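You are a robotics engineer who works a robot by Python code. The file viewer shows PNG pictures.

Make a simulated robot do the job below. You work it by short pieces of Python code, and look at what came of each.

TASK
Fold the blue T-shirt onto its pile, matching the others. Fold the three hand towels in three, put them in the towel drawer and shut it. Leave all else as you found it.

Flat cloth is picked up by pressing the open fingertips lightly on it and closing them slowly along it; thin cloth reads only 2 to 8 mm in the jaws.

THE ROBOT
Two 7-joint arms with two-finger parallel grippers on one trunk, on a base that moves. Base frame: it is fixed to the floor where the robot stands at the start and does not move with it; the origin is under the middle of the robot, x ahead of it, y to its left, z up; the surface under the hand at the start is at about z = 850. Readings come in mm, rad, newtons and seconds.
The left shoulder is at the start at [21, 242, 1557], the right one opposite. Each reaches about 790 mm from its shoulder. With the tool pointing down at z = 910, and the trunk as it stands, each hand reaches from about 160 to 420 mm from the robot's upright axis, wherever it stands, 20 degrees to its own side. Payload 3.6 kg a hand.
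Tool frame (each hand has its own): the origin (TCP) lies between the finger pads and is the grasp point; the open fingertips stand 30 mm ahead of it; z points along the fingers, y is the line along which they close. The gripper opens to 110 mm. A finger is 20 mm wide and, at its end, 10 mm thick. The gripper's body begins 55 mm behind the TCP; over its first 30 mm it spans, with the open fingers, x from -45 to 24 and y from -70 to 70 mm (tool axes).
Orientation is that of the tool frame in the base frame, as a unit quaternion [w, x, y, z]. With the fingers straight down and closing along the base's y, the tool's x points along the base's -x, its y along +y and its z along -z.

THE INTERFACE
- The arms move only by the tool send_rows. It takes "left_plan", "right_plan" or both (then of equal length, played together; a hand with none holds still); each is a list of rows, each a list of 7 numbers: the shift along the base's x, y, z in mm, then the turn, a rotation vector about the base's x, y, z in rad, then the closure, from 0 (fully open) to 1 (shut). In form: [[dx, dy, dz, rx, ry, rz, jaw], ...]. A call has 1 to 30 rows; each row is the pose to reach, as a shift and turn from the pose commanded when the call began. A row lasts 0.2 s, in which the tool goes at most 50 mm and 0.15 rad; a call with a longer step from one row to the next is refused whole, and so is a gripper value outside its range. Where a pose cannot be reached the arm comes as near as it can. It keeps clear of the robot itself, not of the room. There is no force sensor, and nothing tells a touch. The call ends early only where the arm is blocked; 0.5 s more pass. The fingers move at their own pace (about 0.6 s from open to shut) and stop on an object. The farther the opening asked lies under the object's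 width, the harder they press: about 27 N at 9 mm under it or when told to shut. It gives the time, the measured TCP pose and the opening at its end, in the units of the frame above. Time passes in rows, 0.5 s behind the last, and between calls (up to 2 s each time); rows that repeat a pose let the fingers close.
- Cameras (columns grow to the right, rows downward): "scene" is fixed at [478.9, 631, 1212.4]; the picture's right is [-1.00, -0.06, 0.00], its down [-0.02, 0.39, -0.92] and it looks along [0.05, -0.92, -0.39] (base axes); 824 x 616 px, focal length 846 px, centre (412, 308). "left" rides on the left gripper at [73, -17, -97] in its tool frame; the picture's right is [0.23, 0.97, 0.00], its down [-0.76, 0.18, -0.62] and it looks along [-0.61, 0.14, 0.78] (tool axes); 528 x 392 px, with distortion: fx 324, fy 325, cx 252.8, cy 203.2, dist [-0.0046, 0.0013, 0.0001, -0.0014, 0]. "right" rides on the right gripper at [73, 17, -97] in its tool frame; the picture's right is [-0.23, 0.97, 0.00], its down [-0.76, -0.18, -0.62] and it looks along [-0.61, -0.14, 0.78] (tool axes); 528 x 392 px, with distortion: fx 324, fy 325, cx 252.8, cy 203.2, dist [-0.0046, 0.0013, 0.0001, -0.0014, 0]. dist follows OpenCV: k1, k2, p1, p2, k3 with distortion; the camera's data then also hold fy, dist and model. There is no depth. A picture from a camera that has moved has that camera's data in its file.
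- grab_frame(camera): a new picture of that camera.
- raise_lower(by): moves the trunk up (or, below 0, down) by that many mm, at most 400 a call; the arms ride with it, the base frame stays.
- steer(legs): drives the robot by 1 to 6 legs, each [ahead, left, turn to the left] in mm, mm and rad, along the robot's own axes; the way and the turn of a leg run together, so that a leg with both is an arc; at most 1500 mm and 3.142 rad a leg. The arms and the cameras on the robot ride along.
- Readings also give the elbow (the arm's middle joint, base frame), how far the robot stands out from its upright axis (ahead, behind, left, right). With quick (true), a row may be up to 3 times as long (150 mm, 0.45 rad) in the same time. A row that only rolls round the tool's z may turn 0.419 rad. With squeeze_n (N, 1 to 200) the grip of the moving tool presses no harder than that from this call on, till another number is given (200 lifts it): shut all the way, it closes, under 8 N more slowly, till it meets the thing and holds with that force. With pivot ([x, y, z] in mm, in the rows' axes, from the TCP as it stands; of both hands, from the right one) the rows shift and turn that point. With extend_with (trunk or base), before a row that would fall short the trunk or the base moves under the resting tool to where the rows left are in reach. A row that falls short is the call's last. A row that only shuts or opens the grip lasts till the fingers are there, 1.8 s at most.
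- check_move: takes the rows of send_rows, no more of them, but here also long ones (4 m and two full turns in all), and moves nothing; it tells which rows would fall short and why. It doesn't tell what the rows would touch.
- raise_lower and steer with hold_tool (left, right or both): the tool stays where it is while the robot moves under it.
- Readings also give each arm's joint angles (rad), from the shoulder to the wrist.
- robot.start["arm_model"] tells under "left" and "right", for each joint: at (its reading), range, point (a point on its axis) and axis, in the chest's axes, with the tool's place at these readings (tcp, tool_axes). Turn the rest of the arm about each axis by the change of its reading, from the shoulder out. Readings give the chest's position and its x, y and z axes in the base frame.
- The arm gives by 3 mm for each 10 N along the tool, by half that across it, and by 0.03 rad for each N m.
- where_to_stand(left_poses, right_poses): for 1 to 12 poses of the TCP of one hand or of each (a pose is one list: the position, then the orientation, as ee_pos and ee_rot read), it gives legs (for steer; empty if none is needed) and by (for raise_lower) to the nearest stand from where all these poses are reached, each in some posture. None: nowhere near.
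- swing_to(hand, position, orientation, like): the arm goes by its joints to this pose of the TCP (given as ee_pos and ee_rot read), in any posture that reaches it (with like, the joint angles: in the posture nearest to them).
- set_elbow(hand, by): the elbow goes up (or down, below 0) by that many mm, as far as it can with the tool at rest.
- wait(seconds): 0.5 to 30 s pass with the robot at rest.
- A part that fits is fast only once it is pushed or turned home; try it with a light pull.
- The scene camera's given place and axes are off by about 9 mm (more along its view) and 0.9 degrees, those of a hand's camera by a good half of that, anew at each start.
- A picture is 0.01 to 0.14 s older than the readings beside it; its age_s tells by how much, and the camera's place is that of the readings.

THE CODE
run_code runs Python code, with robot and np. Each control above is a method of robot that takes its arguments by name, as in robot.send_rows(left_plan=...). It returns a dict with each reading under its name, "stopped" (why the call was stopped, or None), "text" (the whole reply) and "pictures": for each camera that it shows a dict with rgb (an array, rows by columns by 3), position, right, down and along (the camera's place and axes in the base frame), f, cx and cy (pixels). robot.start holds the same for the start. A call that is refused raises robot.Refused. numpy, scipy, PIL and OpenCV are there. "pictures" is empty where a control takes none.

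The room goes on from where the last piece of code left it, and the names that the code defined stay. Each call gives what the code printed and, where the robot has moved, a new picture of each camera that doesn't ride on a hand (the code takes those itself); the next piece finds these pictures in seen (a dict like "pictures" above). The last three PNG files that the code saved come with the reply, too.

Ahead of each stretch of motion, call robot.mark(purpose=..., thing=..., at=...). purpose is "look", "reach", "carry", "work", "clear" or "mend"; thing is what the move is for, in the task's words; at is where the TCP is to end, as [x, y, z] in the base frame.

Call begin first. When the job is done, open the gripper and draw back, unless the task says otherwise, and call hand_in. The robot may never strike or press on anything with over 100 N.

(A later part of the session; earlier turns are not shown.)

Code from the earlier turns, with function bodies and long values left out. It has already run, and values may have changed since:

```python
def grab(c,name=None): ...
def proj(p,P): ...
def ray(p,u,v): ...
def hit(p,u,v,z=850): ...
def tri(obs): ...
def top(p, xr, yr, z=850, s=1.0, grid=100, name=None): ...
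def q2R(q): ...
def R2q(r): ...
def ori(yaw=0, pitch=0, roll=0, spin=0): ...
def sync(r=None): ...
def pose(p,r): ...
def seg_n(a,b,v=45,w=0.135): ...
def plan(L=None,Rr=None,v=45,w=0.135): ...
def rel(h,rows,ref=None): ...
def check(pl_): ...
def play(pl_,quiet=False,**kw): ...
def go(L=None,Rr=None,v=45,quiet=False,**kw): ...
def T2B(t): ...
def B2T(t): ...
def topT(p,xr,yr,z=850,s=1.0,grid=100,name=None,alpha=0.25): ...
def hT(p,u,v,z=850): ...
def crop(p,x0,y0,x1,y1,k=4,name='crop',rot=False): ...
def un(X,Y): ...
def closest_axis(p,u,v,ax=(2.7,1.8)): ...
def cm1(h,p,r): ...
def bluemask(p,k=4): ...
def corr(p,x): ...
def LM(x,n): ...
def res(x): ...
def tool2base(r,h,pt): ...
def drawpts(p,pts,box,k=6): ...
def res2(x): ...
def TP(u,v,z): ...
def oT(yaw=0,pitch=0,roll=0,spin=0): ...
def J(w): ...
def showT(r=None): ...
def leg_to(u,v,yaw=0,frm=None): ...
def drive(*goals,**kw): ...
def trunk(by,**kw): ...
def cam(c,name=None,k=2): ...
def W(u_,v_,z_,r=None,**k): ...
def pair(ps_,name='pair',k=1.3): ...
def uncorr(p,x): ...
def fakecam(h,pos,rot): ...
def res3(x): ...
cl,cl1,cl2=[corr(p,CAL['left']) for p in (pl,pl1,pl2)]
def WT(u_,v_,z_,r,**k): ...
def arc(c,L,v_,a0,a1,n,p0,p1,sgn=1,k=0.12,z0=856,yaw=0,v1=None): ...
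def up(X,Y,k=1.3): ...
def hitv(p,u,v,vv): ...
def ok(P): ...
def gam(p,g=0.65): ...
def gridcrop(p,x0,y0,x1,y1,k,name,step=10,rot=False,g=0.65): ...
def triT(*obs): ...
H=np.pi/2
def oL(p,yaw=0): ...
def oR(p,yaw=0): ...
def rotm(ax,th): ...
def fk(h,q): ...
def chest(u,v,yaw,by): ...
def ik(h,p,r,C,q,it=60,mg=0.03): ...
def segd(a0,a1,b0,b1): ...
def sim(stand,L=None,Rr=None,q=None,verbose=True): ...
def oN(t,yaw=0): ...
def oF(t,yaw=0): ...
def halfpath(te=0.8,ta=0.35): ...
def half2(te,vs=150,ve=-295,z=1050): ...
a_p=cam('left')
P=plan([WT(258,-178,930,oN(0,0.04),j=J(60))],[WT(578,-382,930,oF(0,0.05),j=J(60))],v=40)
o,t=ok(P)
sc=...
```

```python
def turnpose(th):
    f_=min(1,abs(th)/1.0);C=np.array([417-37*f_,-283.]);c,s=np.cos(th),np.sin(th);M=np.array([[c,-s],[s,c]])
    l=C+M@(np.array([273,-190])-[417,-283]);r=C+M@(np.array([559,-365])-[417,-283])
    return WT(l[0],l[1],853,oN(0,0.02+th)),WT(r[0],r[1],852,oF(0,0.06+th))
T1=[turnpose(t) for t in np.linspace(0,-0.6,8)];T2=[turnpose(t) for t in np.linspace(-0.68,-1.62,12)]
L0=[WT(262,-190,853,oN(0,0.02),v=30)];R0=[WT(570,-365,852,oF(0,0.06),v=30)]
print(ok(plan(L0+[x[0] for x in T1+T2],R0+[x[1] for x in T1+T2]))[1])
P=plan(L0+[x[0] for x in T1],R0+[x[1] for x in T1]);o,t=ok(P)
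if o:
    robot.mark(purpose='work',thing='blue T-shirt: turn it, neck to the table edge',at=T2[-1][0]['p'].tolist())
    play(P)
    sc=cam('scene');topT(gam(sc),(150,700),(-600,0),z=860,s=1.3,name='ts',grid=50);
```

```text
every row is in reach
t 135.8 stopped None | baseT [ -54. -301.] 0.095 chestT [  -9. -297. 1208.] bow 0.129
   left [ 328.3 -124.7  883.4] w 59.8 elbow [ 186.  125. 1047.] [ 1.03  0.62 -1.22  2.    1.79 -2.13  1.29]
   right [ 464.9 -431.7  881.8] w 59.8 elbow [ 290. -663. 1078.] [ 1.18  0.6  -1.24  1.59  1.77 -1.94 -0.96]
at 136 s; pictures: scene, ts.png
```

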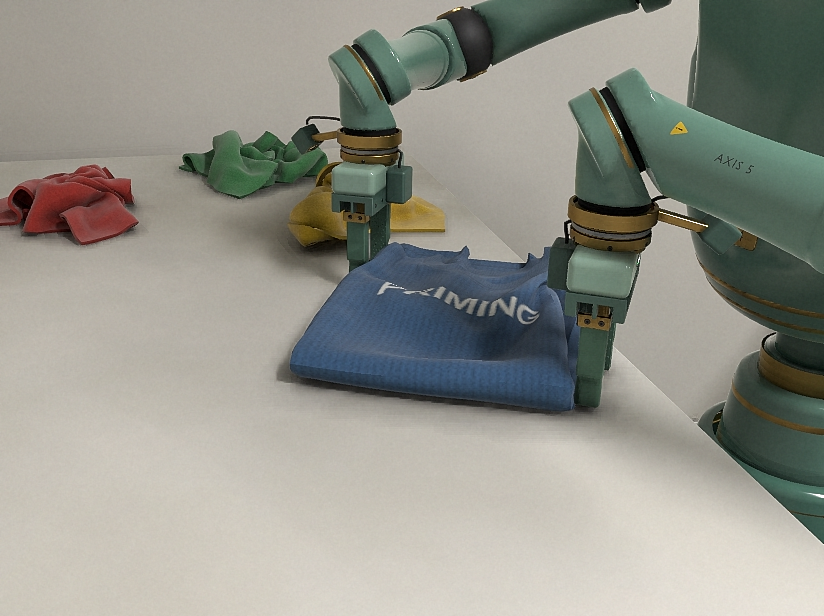

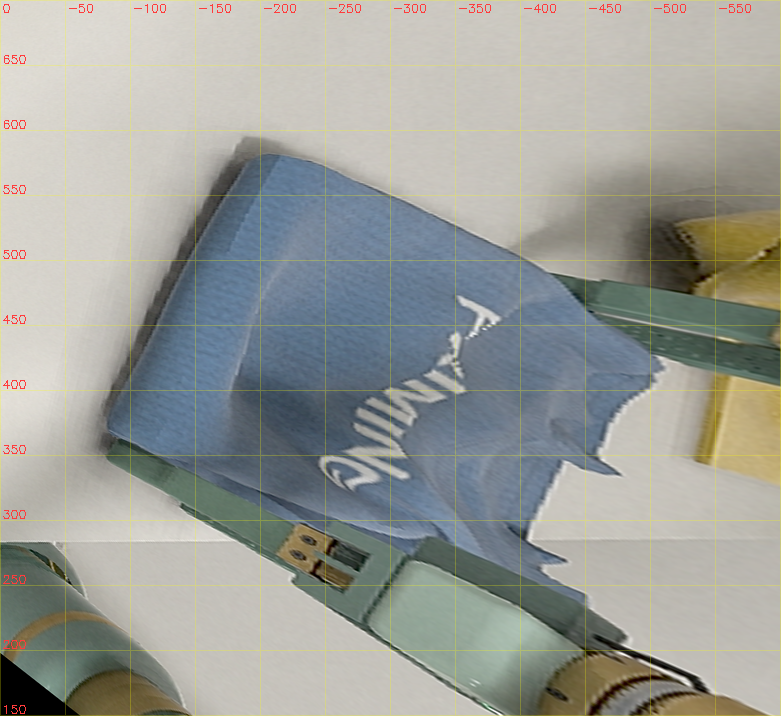

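```python
a=cam('left');b=cam('right');pair([gam(a),gam(b,.5)]);gridcrop(sc,270,200,640,430,3,'crop',step=20);
```

```text
at 136 s; pictures: pair.png, crop.png
```

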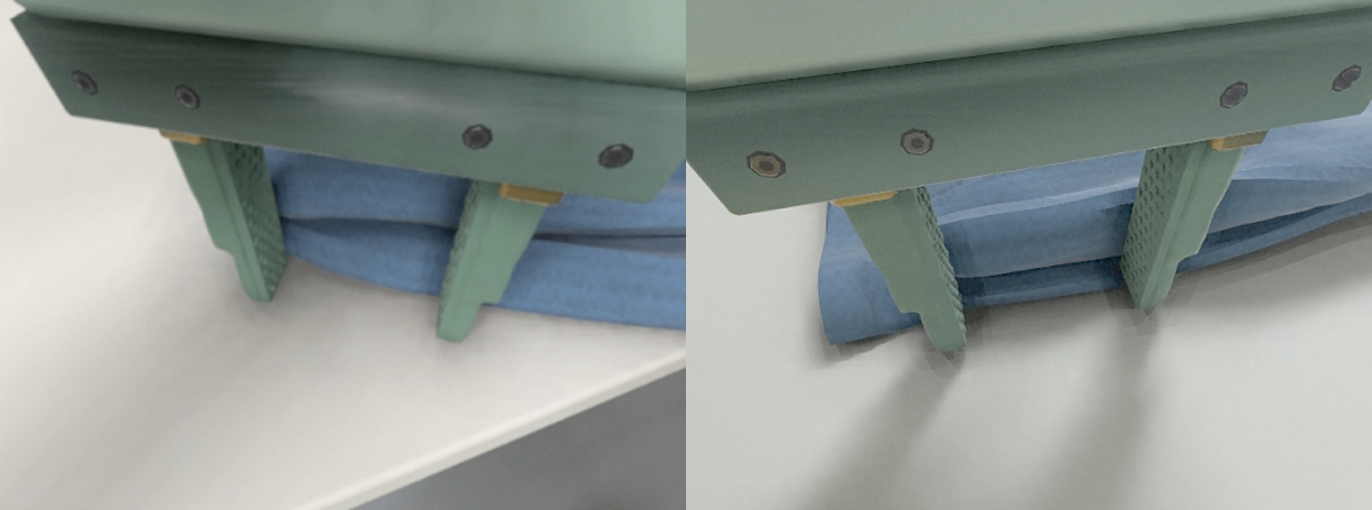

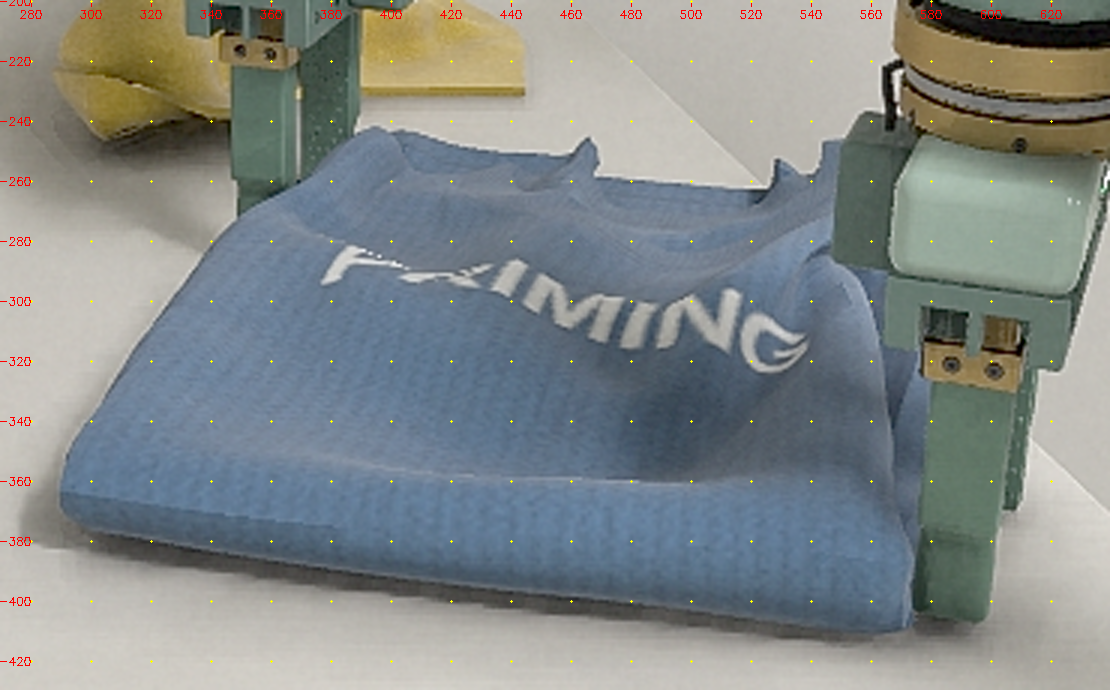

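```python
P=plan([x[0] for x in T2[:6]],[x[1] for x in T2[:6]]);play(P)
sc=cam('scene');a=cam('left');b=cam('right');pair([gam(a),gam(b,.5)]);topT(gam(sc),(150,700),(-600,0),z=860,s=1.3,name='ts',grid=50);
```

```text
t 137.7 stopped None | baseT [ -54. -301.] 0.095 chestT [  -9. -297. 1209.] bow 0.129
   left [ 398.6 -112.9  882.9] w 59.8 elbow [ 204.  100. 1042.] [ 1.04  0.52 -1.1   1.72  1.77 -2.15  0.58]
   right [ 370.  -447.8  881.8] w 59.8 elbow [ 260. -716. 1085.] [ 1.14  0.79 -1.35  2.01  1.76 -1.91 -0.2 ]
at 138 s; pictures: scene, pair.png, ts.png
```

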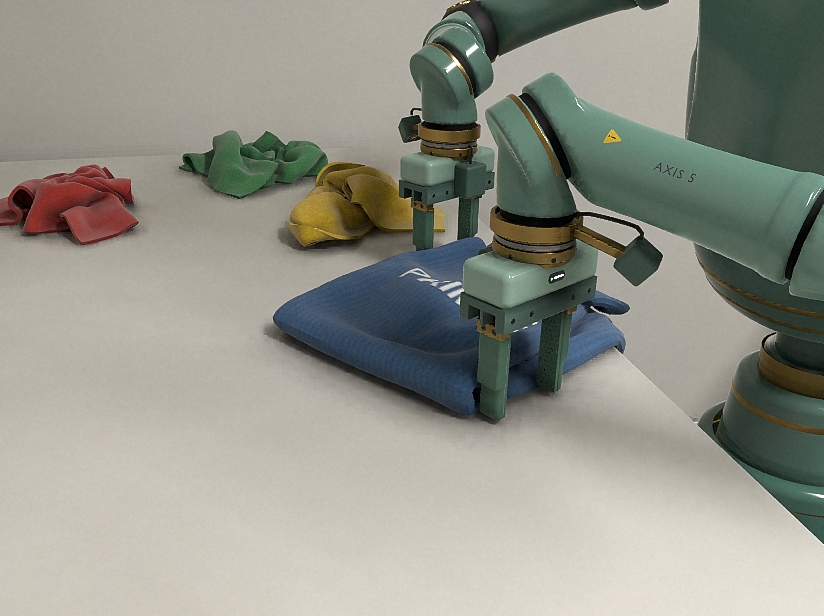

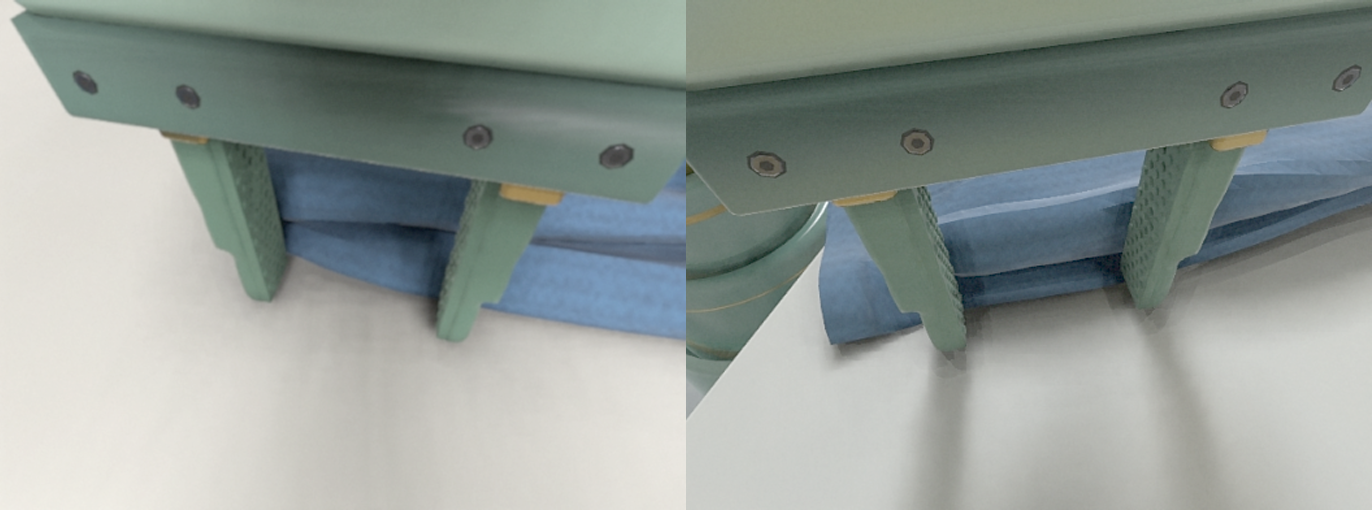

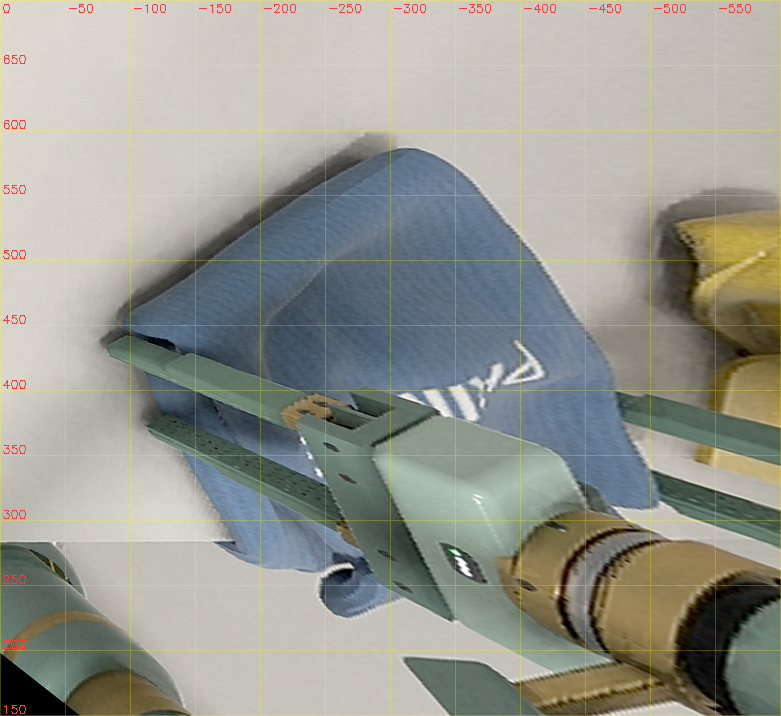

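```python
l,r=T2[-1];lp=B2T(l['p']);rp=B2T(r['p'])
P=plan([x[0] for x in T2[6:]]+[W(lp[0],lp[1]+20,900,v=25),W(lp[0]-90,lp[1]+10,1020)],[x[1] for x in T2[6:]]+[W(rp[0],rp[1]-20,900,v=25),W(rp[0]+30,rp[1]-10,1020)]);o,t=ok(P);print(t)
if o:
    play(P)
    sc=cam('scene');a=cam('left');b=cam('right');pair([gam(a),gam(b,.5)]);gridcrop(sc,270,200,700,430,2.6,'crop',step=20);topT(gam(sc),(150,700),(-600,0),z=860,s=1.3,name='ts',grid=50);
```

```text
every row is in reach
t 141.1 stopped None | baseT [ -54. -301.] 0.095 chestT [  -9. -297. 1209.] bow 0.129
   left [ 389.7 -134.  1019.5] w 59.8 elbow [ 245.  106. 1135.] [ 1.41  0.53 -1.19  1.84  2.25 -2.35  0.41]
   right [ 320.9 -431.4 1020.5] w 59.8 elbow [ 288. -718. 1181.] [ 1.57  0.81 -1.41  2.28  2.24 -2.06  0.68]
at 141 s; pictures: scene, pair.png, crop.png, ts.png
```

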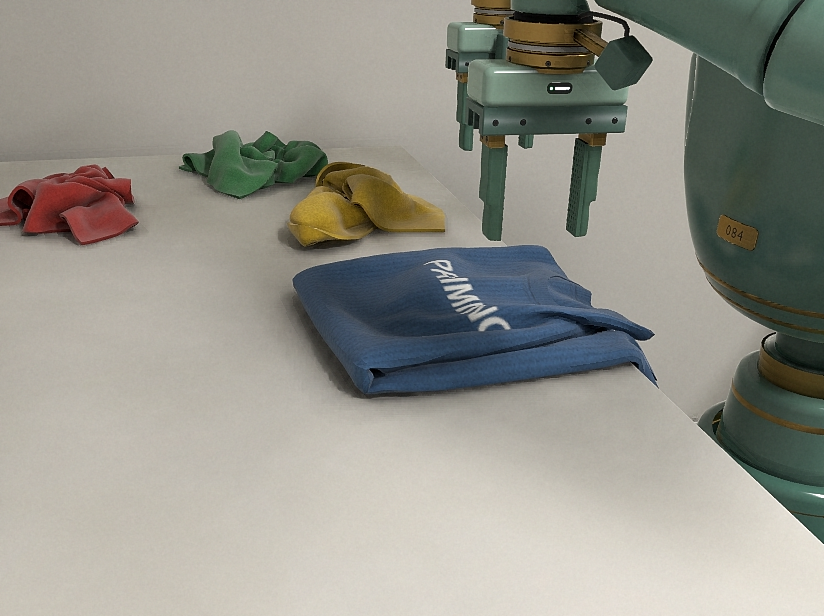

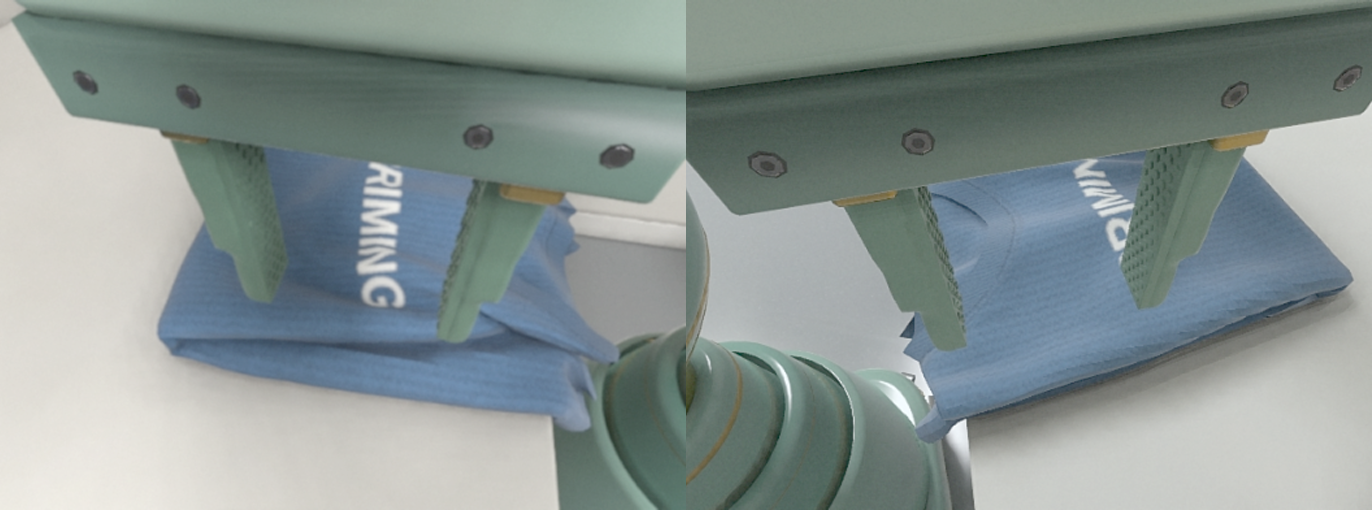

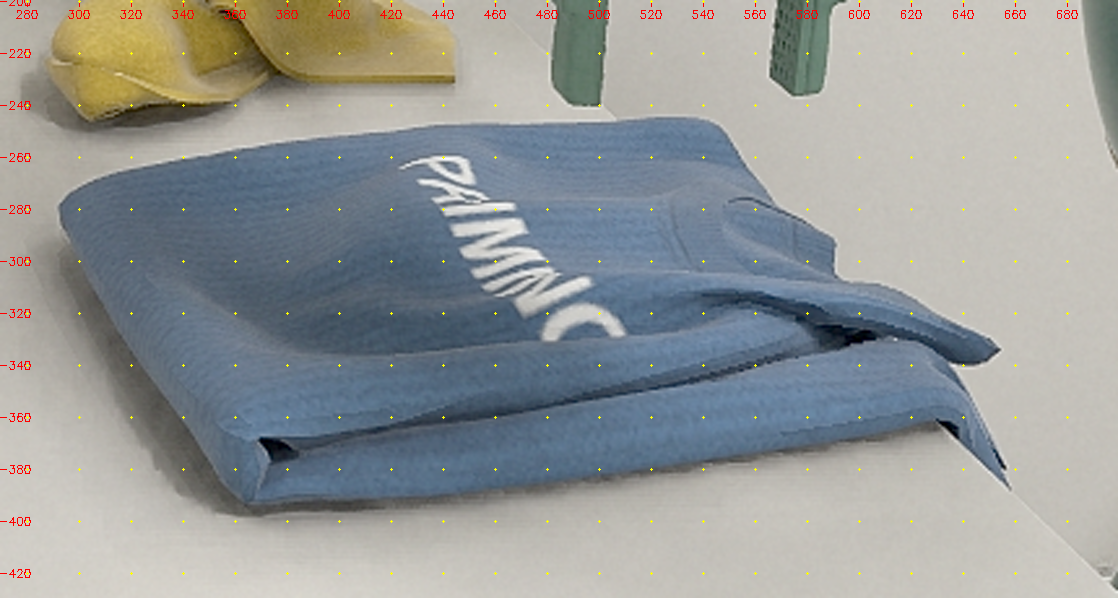

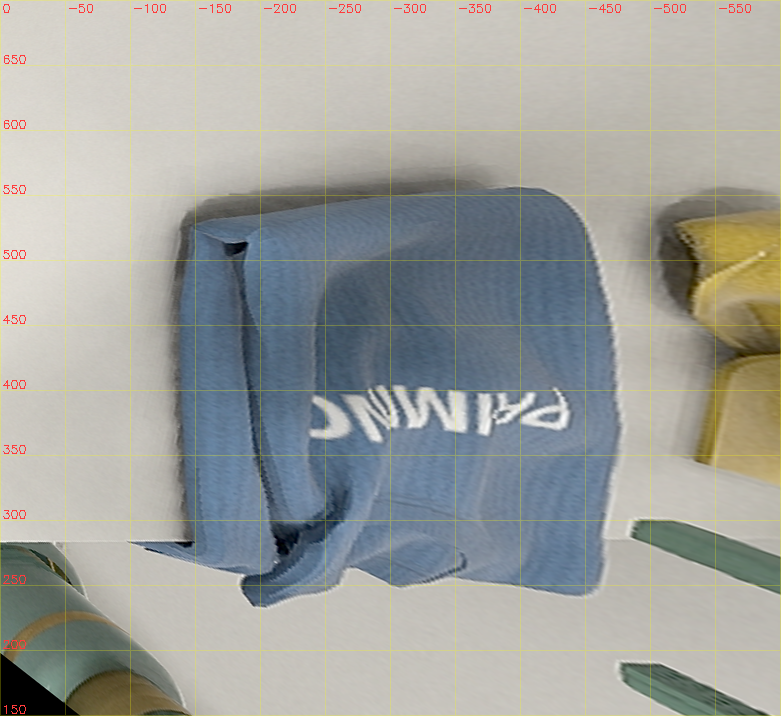

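```python
print('left side',hT(a,*up(555,415),853),hT(a,*up(172,354),856),'right side',hT(b,*up(968,418),853),hT(b,*up(1352,288),858))
print('collar tip',triT((a,*up(617,357)),(sc,654,334)),'hem corner',triT((a,*up(585,428)),(sc,658,387)))
robot.mark(purpose='reach',thing='blue T-shirt: the overhanging neck end',at=TP(235,-205,857).tolist())
drive((-290,-285,0))
P=plan([WT(175,-205,840,oL(H),j=0)],[WT(175,-372,840,oR(H),j=0)]);o,t=ok(P);print(t)
if o:
    play(P)
    sc=cam('scene');a=cam('left');b=cam('right');pair([gam(a),gam(b,.5)])
```

```text
left side [ 265.2 -158.4  853. ] [ 515.8 -146.5  856. ] right side [ 271.6 -416.9  853. ] [ 566.  -387.5  858. ]
collar tip (array([ 224., -207.,  854.]), [[3.6, 1.4], [3.0, -0.5]]) hem corner (array([ 235., -168.,  817.]), [[4.2, 2.1], [3.8, -0.5]])
t 142.9 stopped None | baseT [-295. -286.] 0.003 chestT [-245. -286. 1209.] bow 0.131
   left [ 166.7 -162.1 1019. ] w 59.8 elbow [  45.   91. 1135.] [ 1.41  0.53 -1.19  1.84  2.25 -2.35  0.41]
   right [  69.8 -451.6 1019.9] w 59.8 elbow [   8. -733. 1181.] [ 1.57  0.81 -1.41  2.28  2.24 -2.06  0.68]
every row is in reach
t 145.8 stopped None | baseT [-295. -286.] 0.003 chestT [-247. -286. 1209.] bow 0.129
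   left [ 143.9 -205.2  840.3] w 109.8 elbow [-77.  60. 953.] [ 0.68  0.43 -1.69  1.7  -0.49 -1.83  0.89]
   right [ 144.3 -371.5  840.6] w 109.8 elbow [ -13. -615.  993.] [ 0.96  0.37 -2.05  1.72 -0.05 -2.19  1.26]
at 146 s; pictures: scene, pair.png
```

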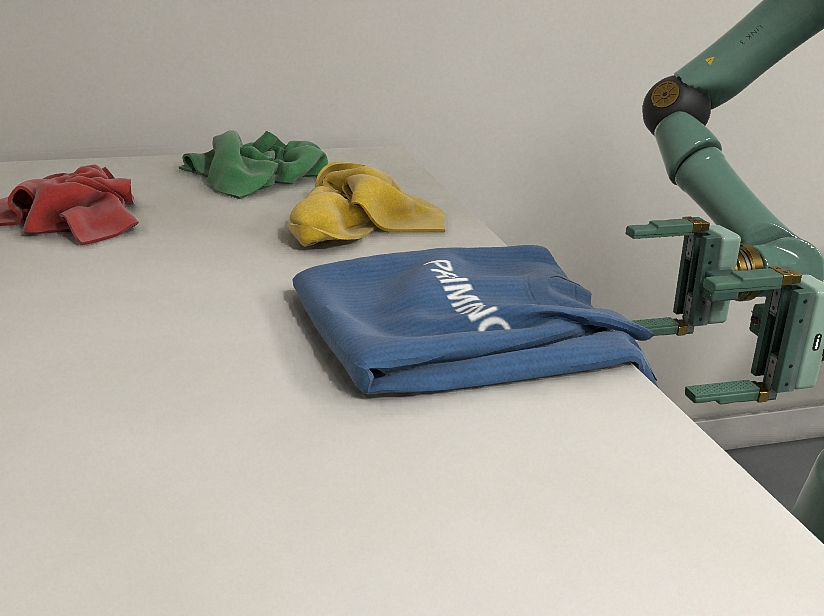

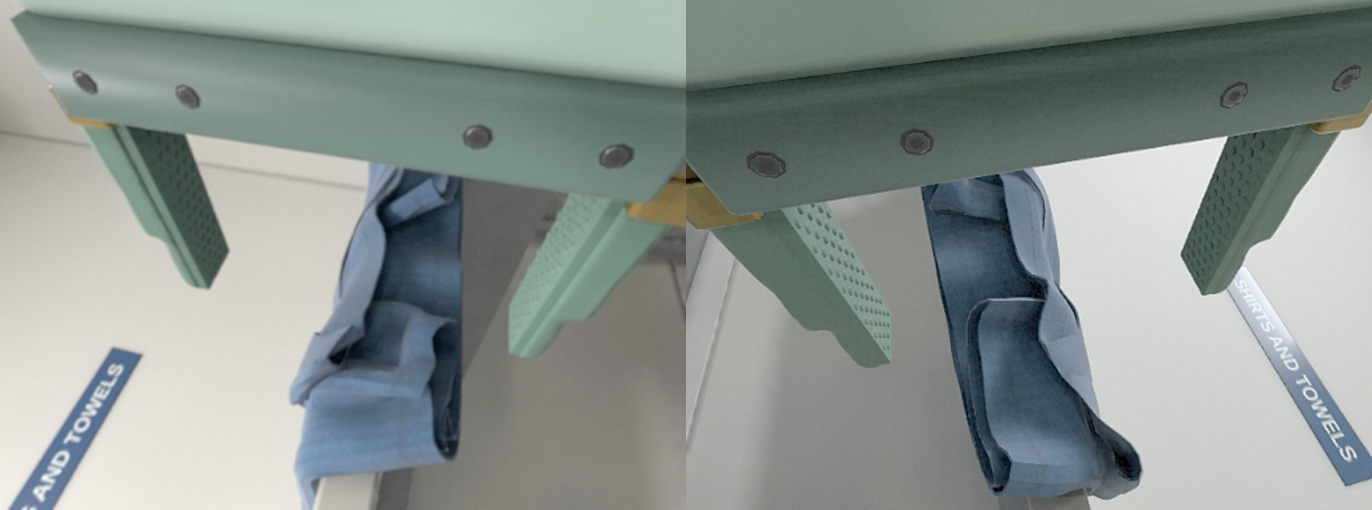

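```python
def hitu(p,u,v,uu):
    o=B2T(p['position']);d=B2T(ray(p,u,v));t=(uu-o[0])/d[0];return (o+t*d).round()
for uv in [(458,455),(461,300),(461,200),(291,402),(318,335),(345,265),(378,476),(318,480),(408,490)]: print('L',uv,[hitu(a,*up(*uv),uu) for uu in (230,250,270)])
for uv in [(995,492),(955,350),(925,200),(1142,465),(1078,325),(1085,495),(1025,497)]: print('R',uv,[hitu(b,*up(*uv),uu) for uu in (230,250,270)])
print(triT((a,*up(445,178)),(b,*up(975,305))))
```

```text
L (458, 455) [array([ 230., -176.,  786.]), array([ 250., -181.,  783.]), array([ 270., -186.,  779.])]
L (461, 300) [array([ 230., -251.,  791.]), array([ 250., -264.,  788.]), array([ 270., -277.,  785.])]
L (461, 200) [array([ 230., -324.,  796.]), array([ 250., -345.,  794.]), array([ 270., -365.,  792.])]
L (291, 402) [array([ 230., -180.,  860.]), array([ 250., -186.,  864.]), array([ 270., -192.,  869.])]
L (318, 335) [array([ 230., -214.,  857.]), array([ 250., -223.,  862.]), array([ 270., -233.,  866.])]
L (345, 265) [array([ 230., -258.,  855.]), array([ 250., -272.,  859.]), array([ 270., -286.,  863.])]
L (378, 476) [array([ 230., -161.,  817.]), array([ 250., -164.,  816.]), array([ 270., -168.,  816.])]
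L (318, 480) [array([ 230., -154.,  840.]), array([ 250., -157.,  842.]), array([ 270., -159.,  844.])]
L (408, 490) [array([ 230., -159.,  804.]), array([ 250., -162.,  803.]), array([ 270., -165.,  801.])]
R (995, 492) [array([ 230., -415.,  807.]), array([ 250., -412.,  805.]), array([ 270., -408.,  804.])]
R (955, 350) [array([ 230., -350.,  798.]), array([ 250., -341.,  795.]), array([ 270., -331.,  793.])]
R (925, 200) [array([ 230., -244.,  789.]), array([ 250., -223.,  786.]), array([ 270., -202.,  783.])]
R (1142, 465) [array([ 230., -419.,  868.]), array([ 250., -416.,  873.]), array([ 270., -414.,  877.])]
R (1078, 325) [array([ 230., -351.,  860.]), array([ 250., -342.,  864.]), array([ 270., -332.,  868.])]
R (1085, 495) [array([ 230., -424.,  842.]), array([ 250., -422.,  844.]), array([ 270., -420.,  846.])]
R (1025, 497) [array([ 230., -419.,  818.]), array([ 250., -416.,  818.]), array([ 270., -414.,  818.])]
(array([ 222., -332.,  810.]), [[1.4, 0.2], [1.8, -0.3]])
at 146 s; pictures: none, as the robot has not moved
```

```python
def both(pts,vl,vr):
    return [WT(u_,vl,z_,oL(p_),**k) for u_,z_,p_,k in pts],[WT(u_,vr,z_,oR(p_),**k) for u_,z_,p_,k in pts]
pts=[(235,828,H,dict(v=35)),(276,829,H,dict(v=22)),(273,846,H,dict(v=12)),(264,861,H,dict(v=12)),(262,873,H,dict(j=J(88),n=2)),(262,868,H,dict(j=J(40),n=3)),(263,857,H,dict(j=1,n=3)),(263,857,H,dict(n=1))]
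P=plan(*both(pts,-206,-368));o,t=ok(P);print(t)
if o:
    play(P)
    sc=cam('scene');a=cam('left');b=cam('right');pair([gam(a),gam(b,.5)])
```

```text
every row is in reach
t 149.2 stopped None | baseT [-295. -286.] 0.003 chestT [-247. -286. 1209.] bow 0.129
   left [ 232.1 -205.3  857.7] w 8.6 elbow [-33.  47. 980.] [ 0.85  0.39 -1.66  1.55 -0.41 -1.64  0.86]
   right [ 231.8 -367.6  856.8] w 7.6 elbow [  26. -597. 1034.] [ 1.15  0.31 -2.09  1.56  0.01 -1.95  1.23]
at 149 s; pictures: scene, pair.png
```

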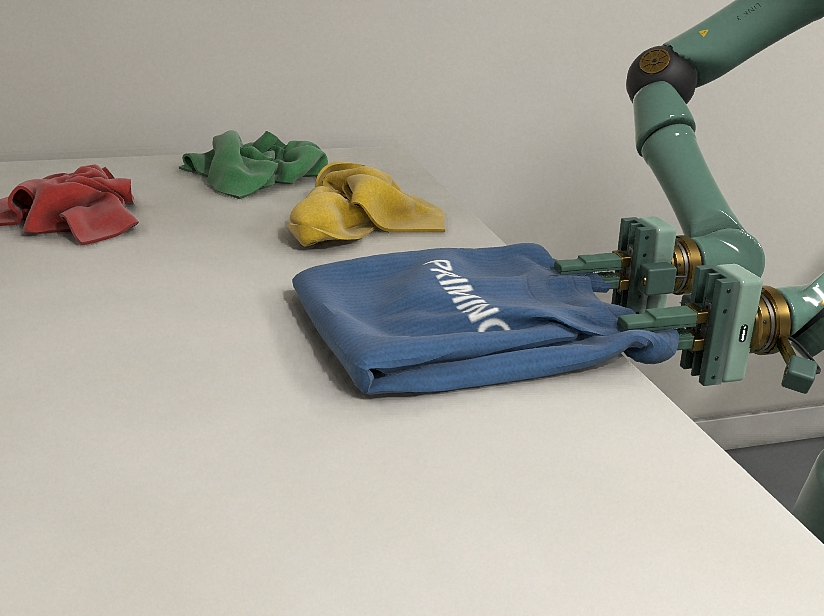

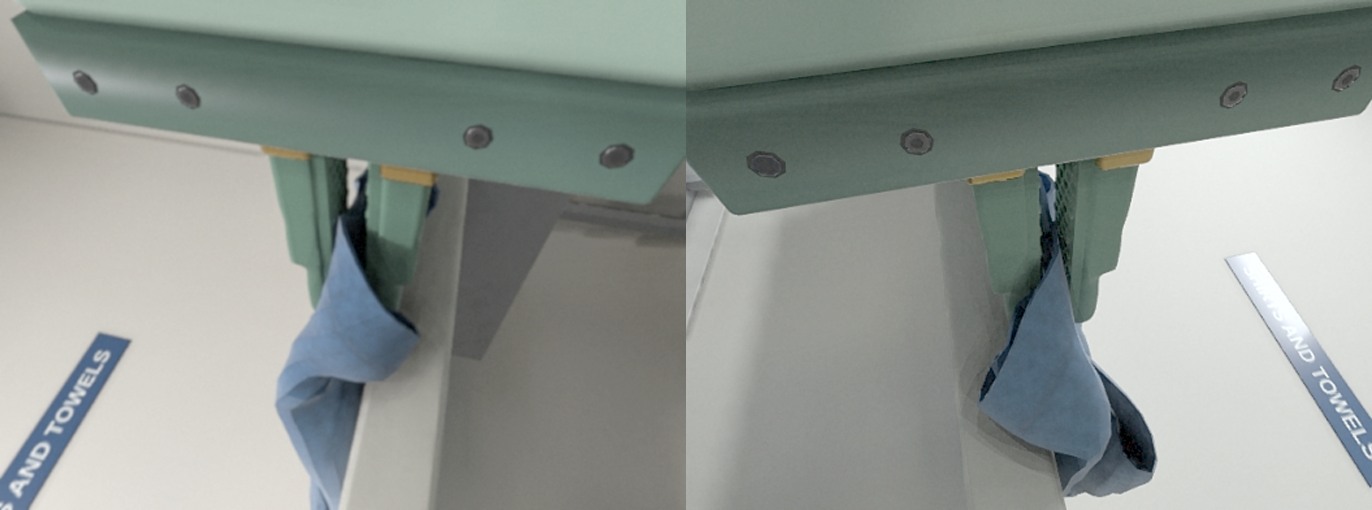

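```python
gridcrop(a_p,0,0,170,200,5,'crop',rot=True,step=20)
def relbase(P_,b=(33,-124,0.549)):
    d=np.array(P_[:2])-b[:2];c,s=np.cos(b[2]),np.sin(b[2]);return np.round([c*d[0]+s*d[1],-s*d[0]+c*d[1]])
for uv in [(500,975),(505,1005),(514,853),(508,930),(535,830)]: print(uv,[relbase(hT(a_p,*up(*uv),z)) for z in (60,150,250)])
# pile: left shoulder corner, left collar tip seen from two places
print(triT((a_p,*up(8,722)),(cl1,405,131)),triT((a_p,*up(88,724)),(cl1,394.5,103.5)))
print('lower shirt',hT(a_p,*up(14,736),858),hT(a_p,*up(88,736),858))
```

```text
(500, 975) [array([149., 151.]), array([170., 176.]), array([194., 205.])]
(505, 1005) [array([129., 212.]), array([152., 233.]), array([178., 256.])]
(514, 853) [array([ 150., -193.]), array([ 171., -141.]), array([194., -83.])]
(508, 930) [array([142.,  35.]), array([164.,  70.]), array([188., 108.])]
(535, 830) [array([  96., -292.]), array([ 122., -232.]), array([ 150., -165.])]
(array([635., 598., 868.]), [[0.2, 0.1], [-0.0, -0.1]]) (array([599., 534., 853.]), [[3.2, 1.0], [-0.6, -2.0]])
lower shirt [621.7 600.5 858. ] [569.4 536.5 858. ]
at 149 s; pictures: crop.png
```

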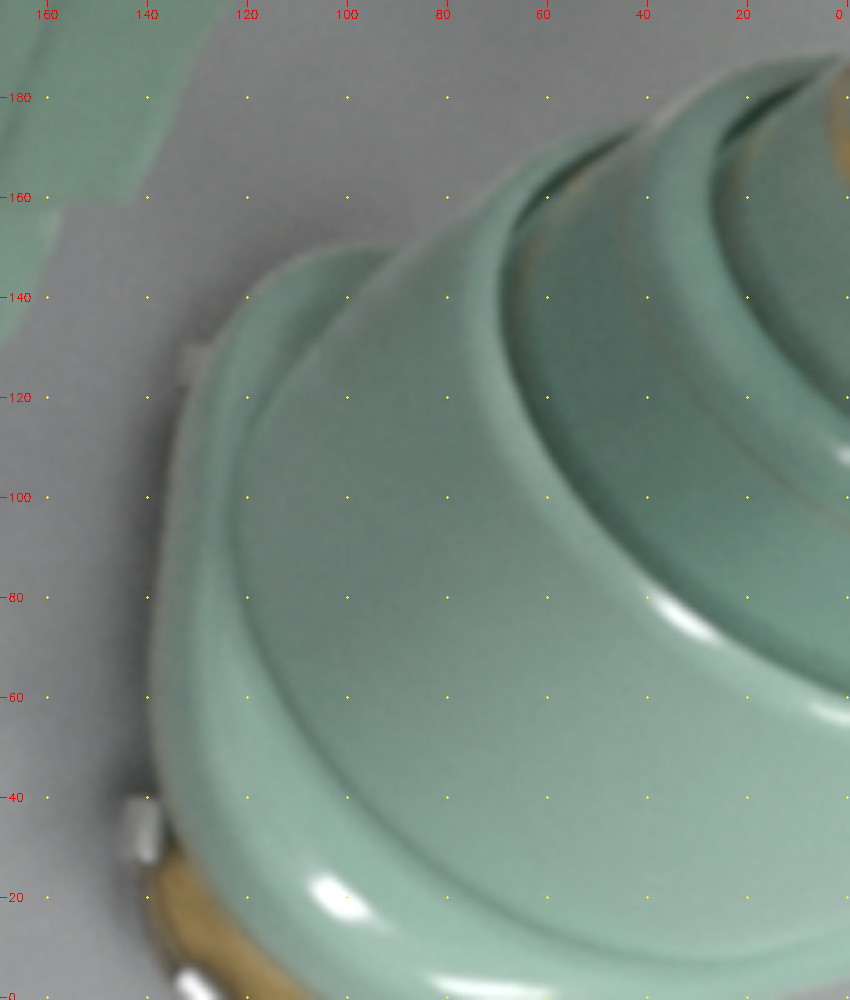

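```python
def pairpose(u_,v_,z_,p_,yaw=0,half=81,**k):
    c,s=np.cos(yaw),np.sin(yaw)
    return WT(u_-s*half,v_+c*half,z_,oL(p_,yaw),**k),WT(u_+s*half,v_-c*half,z_,oR(p_,yaw),**k)
def seq(items): return [x[0] for x in items],[x[1] for x in items]
lift=seq([pairpose(258,-287,900,1.42),pairpose(268,-287,980,1.15),pairpose(290,-287,1080,0.85),pairpose(315,-287,1215,0.7)])
q,e=sim((-295,-286,0,-350),*lift)
for ub in (90,105):
  lay=seq([pairpose(715,461,1215,0.7,-0.04),pairpose(860,461,1200,1.1,-0.04),pairpose(925,461,1170,1.3,-0.04),pairpose(930,461,1130,1.3,-0.04),pairpose(820,461,1090,1.0,-0.04),pairpose(720,461,1000,1.1,-0.04),pairpose(660,461,905,1.25,-0.04)])
  sim((ub,461,0,-350),*lay,q)
```

```text
0  l e  1 q[ 0.9  0.5 -1.6  1.8 -0.2 -1.7  0.6] el[-24.  70. 995.] r e  0 q[ 1.3  0.4 -2.   1.8  0.2 -1.9  1.1] el[  38. -624. 1068.] gap 162
1  l e  0 q[ 1.   0.5 -1.3  2.1  0.5 -1.9  0.3] el[   2.   73. 1026.] r e  0 q[ 1.5  0.5 -1.8  2.1  0.7 -1.9  0.8] el[  54. -649. 1138.] gap 162
2  l e  0 q[ 1.2  0.3 -0.9  1.9  1.2 -2.3  0.3] el[  50.   32. 1079.] r e  0 q[ 1.8  0.5 -1.6  1.9  1.3 -1.8  0.5] el[  61. -650. 1225.] gap 162
3  l e  0 q[ 1.6  0.2 -0.8  1.6  1.7 -2.6  0.3] el[  85.  -11. 1188.] r e  0 q[ 2.   0.4 -1.4  1.6  1.8 -1.9  0.2] el[  55. -621. 1305.] gap 162
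0  l e  0 q[ 1.5  0.1 -0.7  1.5  1.6 -2.5  0.2] el[ 470.  723. 1179.] r e  1 q[ 2.   0.4 -1.5  1.5  1.8 -1.9  0.2] el[ 443.  137. 1306.] gap 162
1  l e  0 q[ 1.5  0.1 -0.8  1.1  0.7 -1.5 -0.5] el[ 469.  712. 1164.] r e  0 q[ 1.8  0.2 -1.5  1.1  1.1 -1.3 -0.1] el[ 466.  180. 1246.] gap 162
2  l e  0 q[ 1.5  0.  -0.9  0.8  0.4 -0.9 -0.5] el[ 469.  687. 1166.] r e  0 q[ 1.7  0.1 -1.5  0.8  0.7 -0.9 -0.1] el[ 472.  225. 1215.] gap 162
3  l e  0 q[ 1.5  0.  -1.   0.7  0.3 -0.8 -0.5] el[ 466.  682. 1151.] r e  0 q[ 1.7  0.1 -1.6  0.7  0.6 -0.9 -0. ] el[ 471.  232. 1195.] gap 162
4  l e  0 q[ 1.3  0.2 -0.8  1.4  0.7 -1.6 -0.4] el[ 448.  733. 1090.] r e  0 q[ 1.6  0.3 -1.5  1.4  1.  -1.4  0.1] el[ 464.  152. 1189.] gap 162
5  l e  0 q[ 0.9  0.3 -0.9  1.8  0.4 -1.6 -0.1] el[ 383.  780. 1000.] r e  0 q[ 1.4  0.4 -1.6  1.8  0.7 -1.7  0.5] el[ 442.  111. 1127.] gap 162
6  l e  0 q[ 0.7  0.4 -1.1  1.9 -0.1 -1.4  0.1] el[317. 804. 954.] r e  0 q[ 1.2  0.4 -1.8  1.9  0.3 -1.8  0.8] el[ 412.  113. 1056.] gap 162
0  l e  0 q[ 1.6  0.2 -0.7  1.6  1.7 -2.6  0.3] el[ 484.  735. 1183.] r e  0 q[ 2.   0.4 -1.5  1.6  1.8 -1.9  0.2] el[ 455.  130. 1310.] gap 162
1  l e  0 q[ 1.5  0.1 -0.8  1.2  0.7 -1.5 -0.4] el[ 482.  719. 1155.] r e  0 q[ 1.8  0.3 -1.5  1.2  1.1 -1.4 -0. ] el[ 480.  168. 1247.] gap 162
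2  l e  0 q[ 1.5  0.1 -0.9  0.9  0.4 -1.  -0.5] el[ 482.  702. 1152.] r e  0 q[ 1.7  0.1 -1.5  0.9  0.7 -1.  -0. ] el[ 486.  205. 1214.] gap 162
3  l e  0 q[ 1.4  0.1 -0.9  0.9  0.3 -0.9 -0.4] el[ 479.  700. 1136.] r e  0 q[ 1.7  0.1 -1.6  0.9  0.6 -1.   0. ] el[ 486.  211. 1194.] gap 162
4  l e  0 q[ 1.2  0.2 -0.8  1.4  0.7 -1.6 -0.3] el[ 459.  738. 1082.] r e  0 q[ 1.6  0.3 -1.5  1.4  1.  -1.5  0.1] el[ 477.  144. 1189.] gap 162
5  l e  0 q[ 0.9  0.3 -0.9  1.9  0.4 -1.7 -0.1] el[392. 784. 995.] r e  0 q[ 1.4  0.5 -1.6  1.9  0.7 -1.8  0.6] el[ 455.  107. 1126.] gap 162
6  l e  0 q[ 0.6  0.4 -1.1  1.9 -0.1 -1.4  0.1] el[327. 809. 953.] r e  0 q[ 1.2  0.4 -1.8  1.9  0.3 -1.9  0.8] el[ 426.  111. 1054.] gap 162
at 149 s; pictures: none, as the robot has not moved
```

```python
lift=seq([pairpose(256,-287,895,1.45,v=22),pairpose(268,-287,980,1.15,v=32),pairpose(290,-287,1080,0.85,v=32),pairpose(312,-287,1160,0.7,v=25),pairpose(320,-287,1215,0.7,v=25)])
P=plan(*lift);o,t=ok(P);print(t)
if o:
    robot.mark(purpose='carry',thing='blue T-shirt to its pile',at=TP(630,461,915).tolist())
    play(P)
    sc=cam('scene');a=cam('left');b=cam('right');pair([gam(a),gam(b,.5)])
```

```text
every row is in reach
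t 153.0 stopped None | baseT [-295. -286.] 0.003 chestT [-246. -286. 1209.] bow 0.129
   left [ 300.2 -206.1 1238.3] w 8.5 elbow [  82.    1. 1203.] [ 1.63  0.21 -0.86  1.55  1.7  -2.46  0.29]
   right [ 300.7 -367.  1238.6] w 7.2 elbow [  58. -618. 1302.] [ 2.01  0.39 -1.42  1.55  1.82 -1.9   0.18]
at 153 s; pictures: scene, pair.png
```

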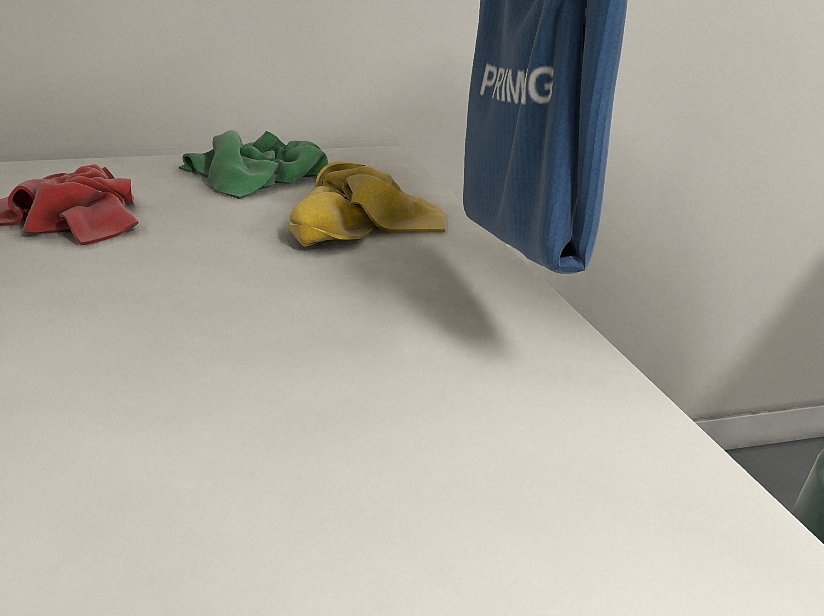

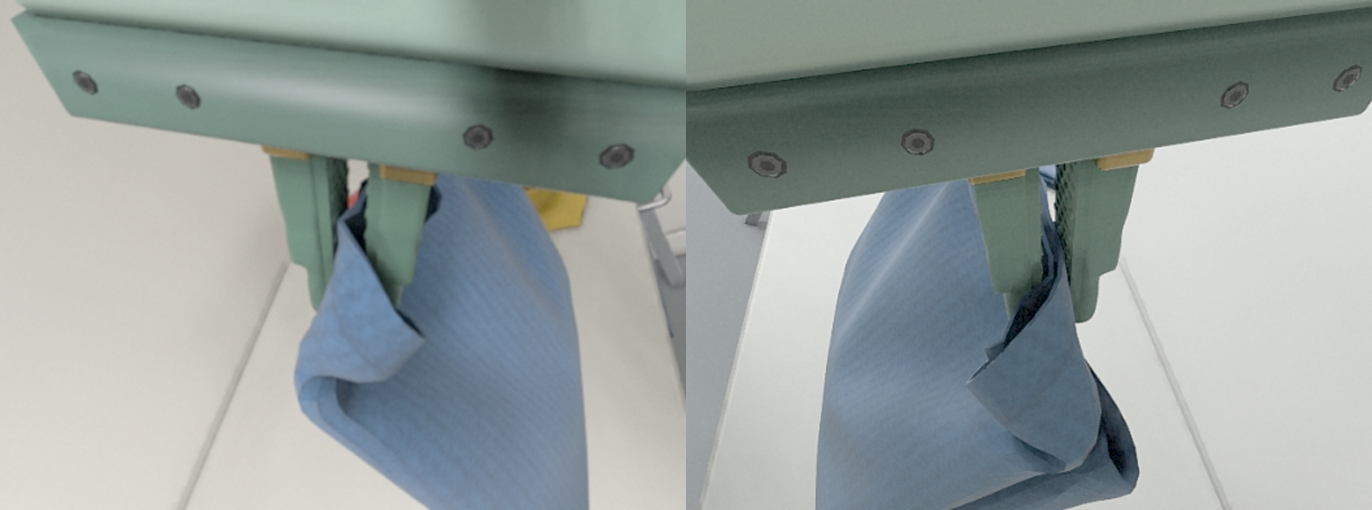

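```python
print('bottom left',[hitv(sc,568,272,v_) for v_ in (-150,-165,-180)],'right',[hitv(sc,466,215,v_) for v_ in (-390,-410)])
print('bottom seen by hands',hT(a,*up(570,280),940),hT(a,*up(589,505),940),hT(b,*up(845,270),940),hT(b,*up(817,505),940))
drive((95,455,0))
a=cam('left');b=cam('right');pair([gam(a),gam(b,.5)])
topT(gam(a),(500,1050),(250,700),z=878,s=1.6,name='tl',grid=50);topT(gam(b,.5),(500,1050),(250,700),z=878,s=1.6,name='tr',grid=50);
```

```text
bottom left [array([ 351., -150.,  951.]), array([ 344., -165.,  945.]), array([ 337., -180.,  939.])] right [array([ 364., -390.,  928.]), array([ 358., -410.,  921.])]
bottom seen by hands [ 322.7 -402.2  940. ] [ 324.5 -206.5  940. ] [ 333.9 -148.9  940. ] [ 326.8 -363.2  940. ]
t 160.4 stopped None | baseT [ 98. 463.] 0.01 chestT [ 146.  458. 1209.] bow 0.13
   left [ 692.5  538.  1237.7] w 8.5 elbow [ 474.  745. 1203.] [ 1.63  0.21 -0.86  1.55  1.7  -2.46  0.29]
   right [ 692.   376.4 1237.7] w 7.2 elbow [ 449.  126. 1301.] [ 2.01  0.39 -1.42  1.56  1.82 -1.89  0.18]
at 160 s; pictures: scene, pair.png, tl.png, tr.png
```

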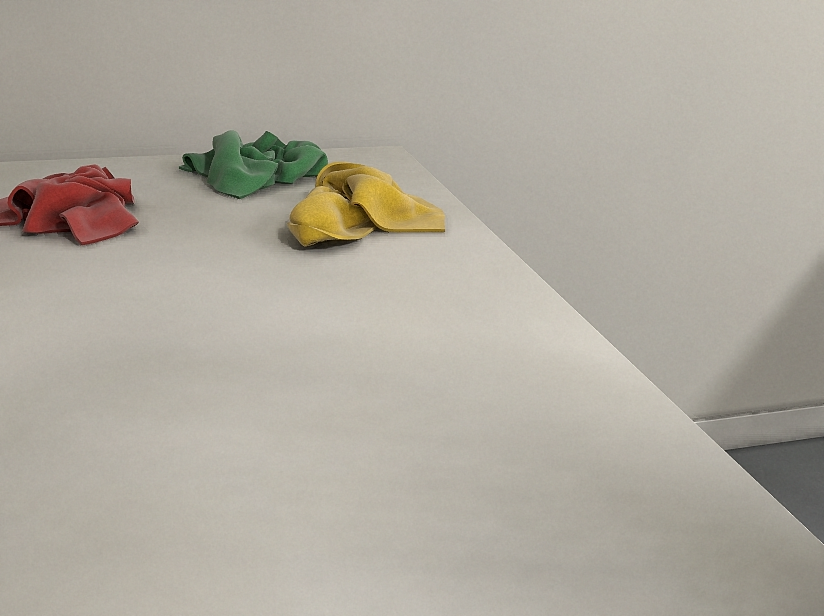

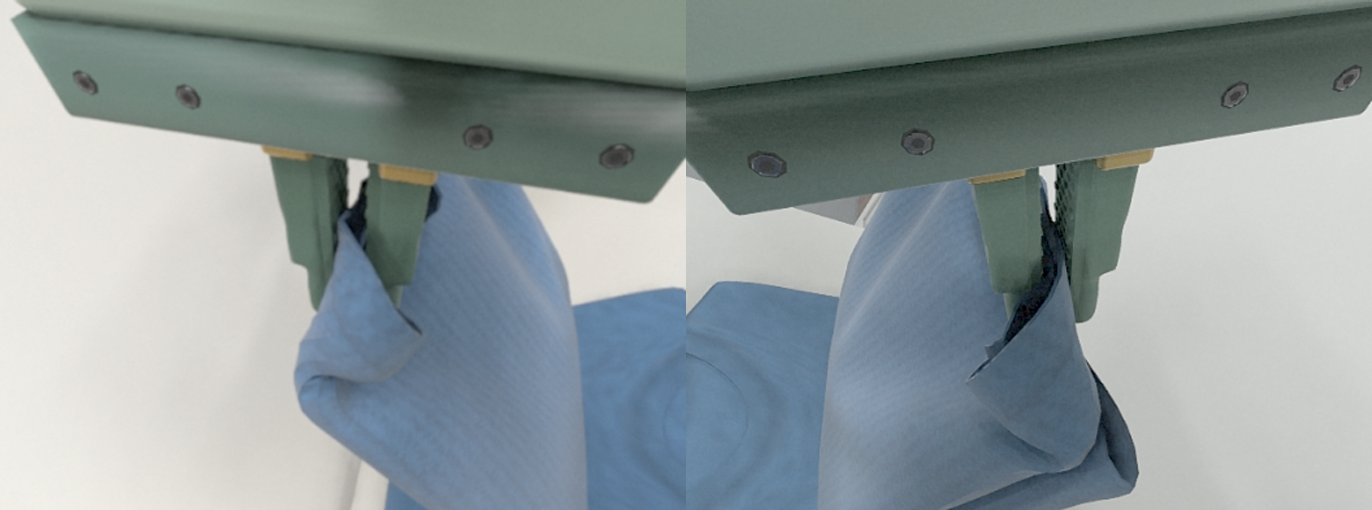

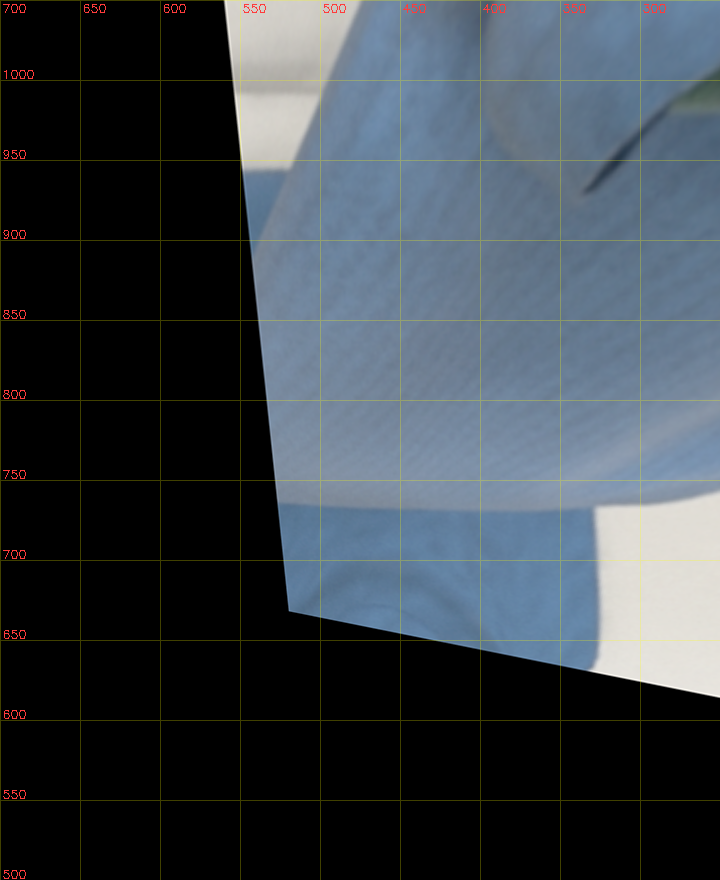

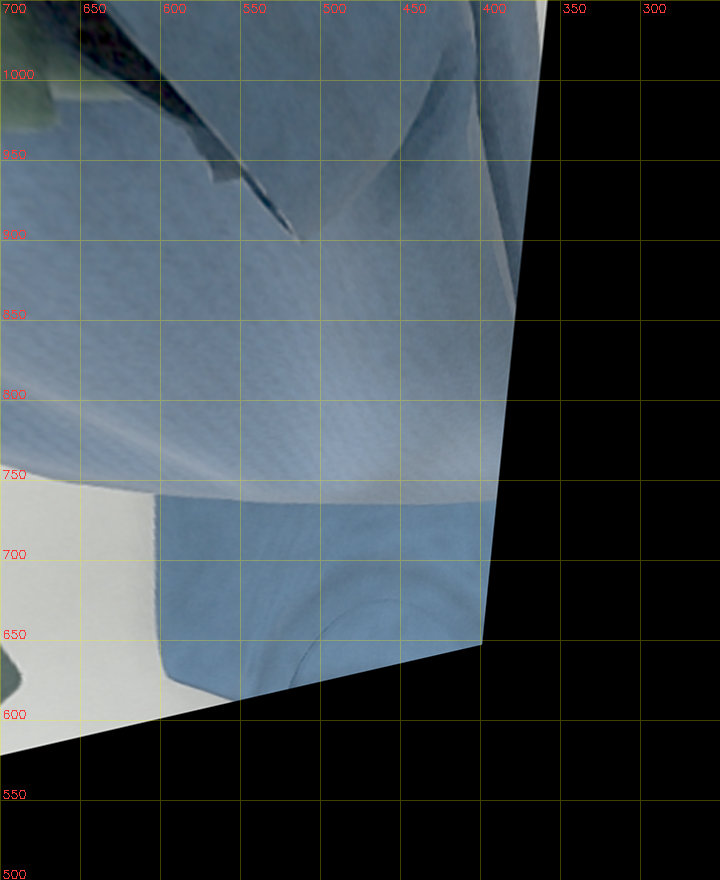

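```python
YW=-0.03
P=plan(*seq([pairpose(800,460,1212,0.9,YW/2,v=30),pairpose(880,460,1205,1.1,YW,v=22),pairpose(912,460,1190,1.2,YW,v=12)]));o,t=ok(P);print(t)
if o:
    play(P)
    a=cam('left');b=cam('right');pair([gam(a),gam(b,.5)])
```

```text
every row is in reach
t 164.0 stopped None | baseT [ 98. 463.] 0.01 chestT [ 145.  458. 1209.] bow 0.129
   left [ 885.8  542.  1201.1] w 8.3 elbow [ 476.  700. 1186.] [ 1.58  0.07 -0.99  0.87  0.64 -1.12 -0.5 ]
   right [ 881.4  379.8 1200.9] w 7.2 elbow [ 477.  208. 1233.] [ 1.77  0.12 -1.47  0.88  0.87 -1.09 -0.2 ]
at 164 s; pictures: scene, pair.png
```

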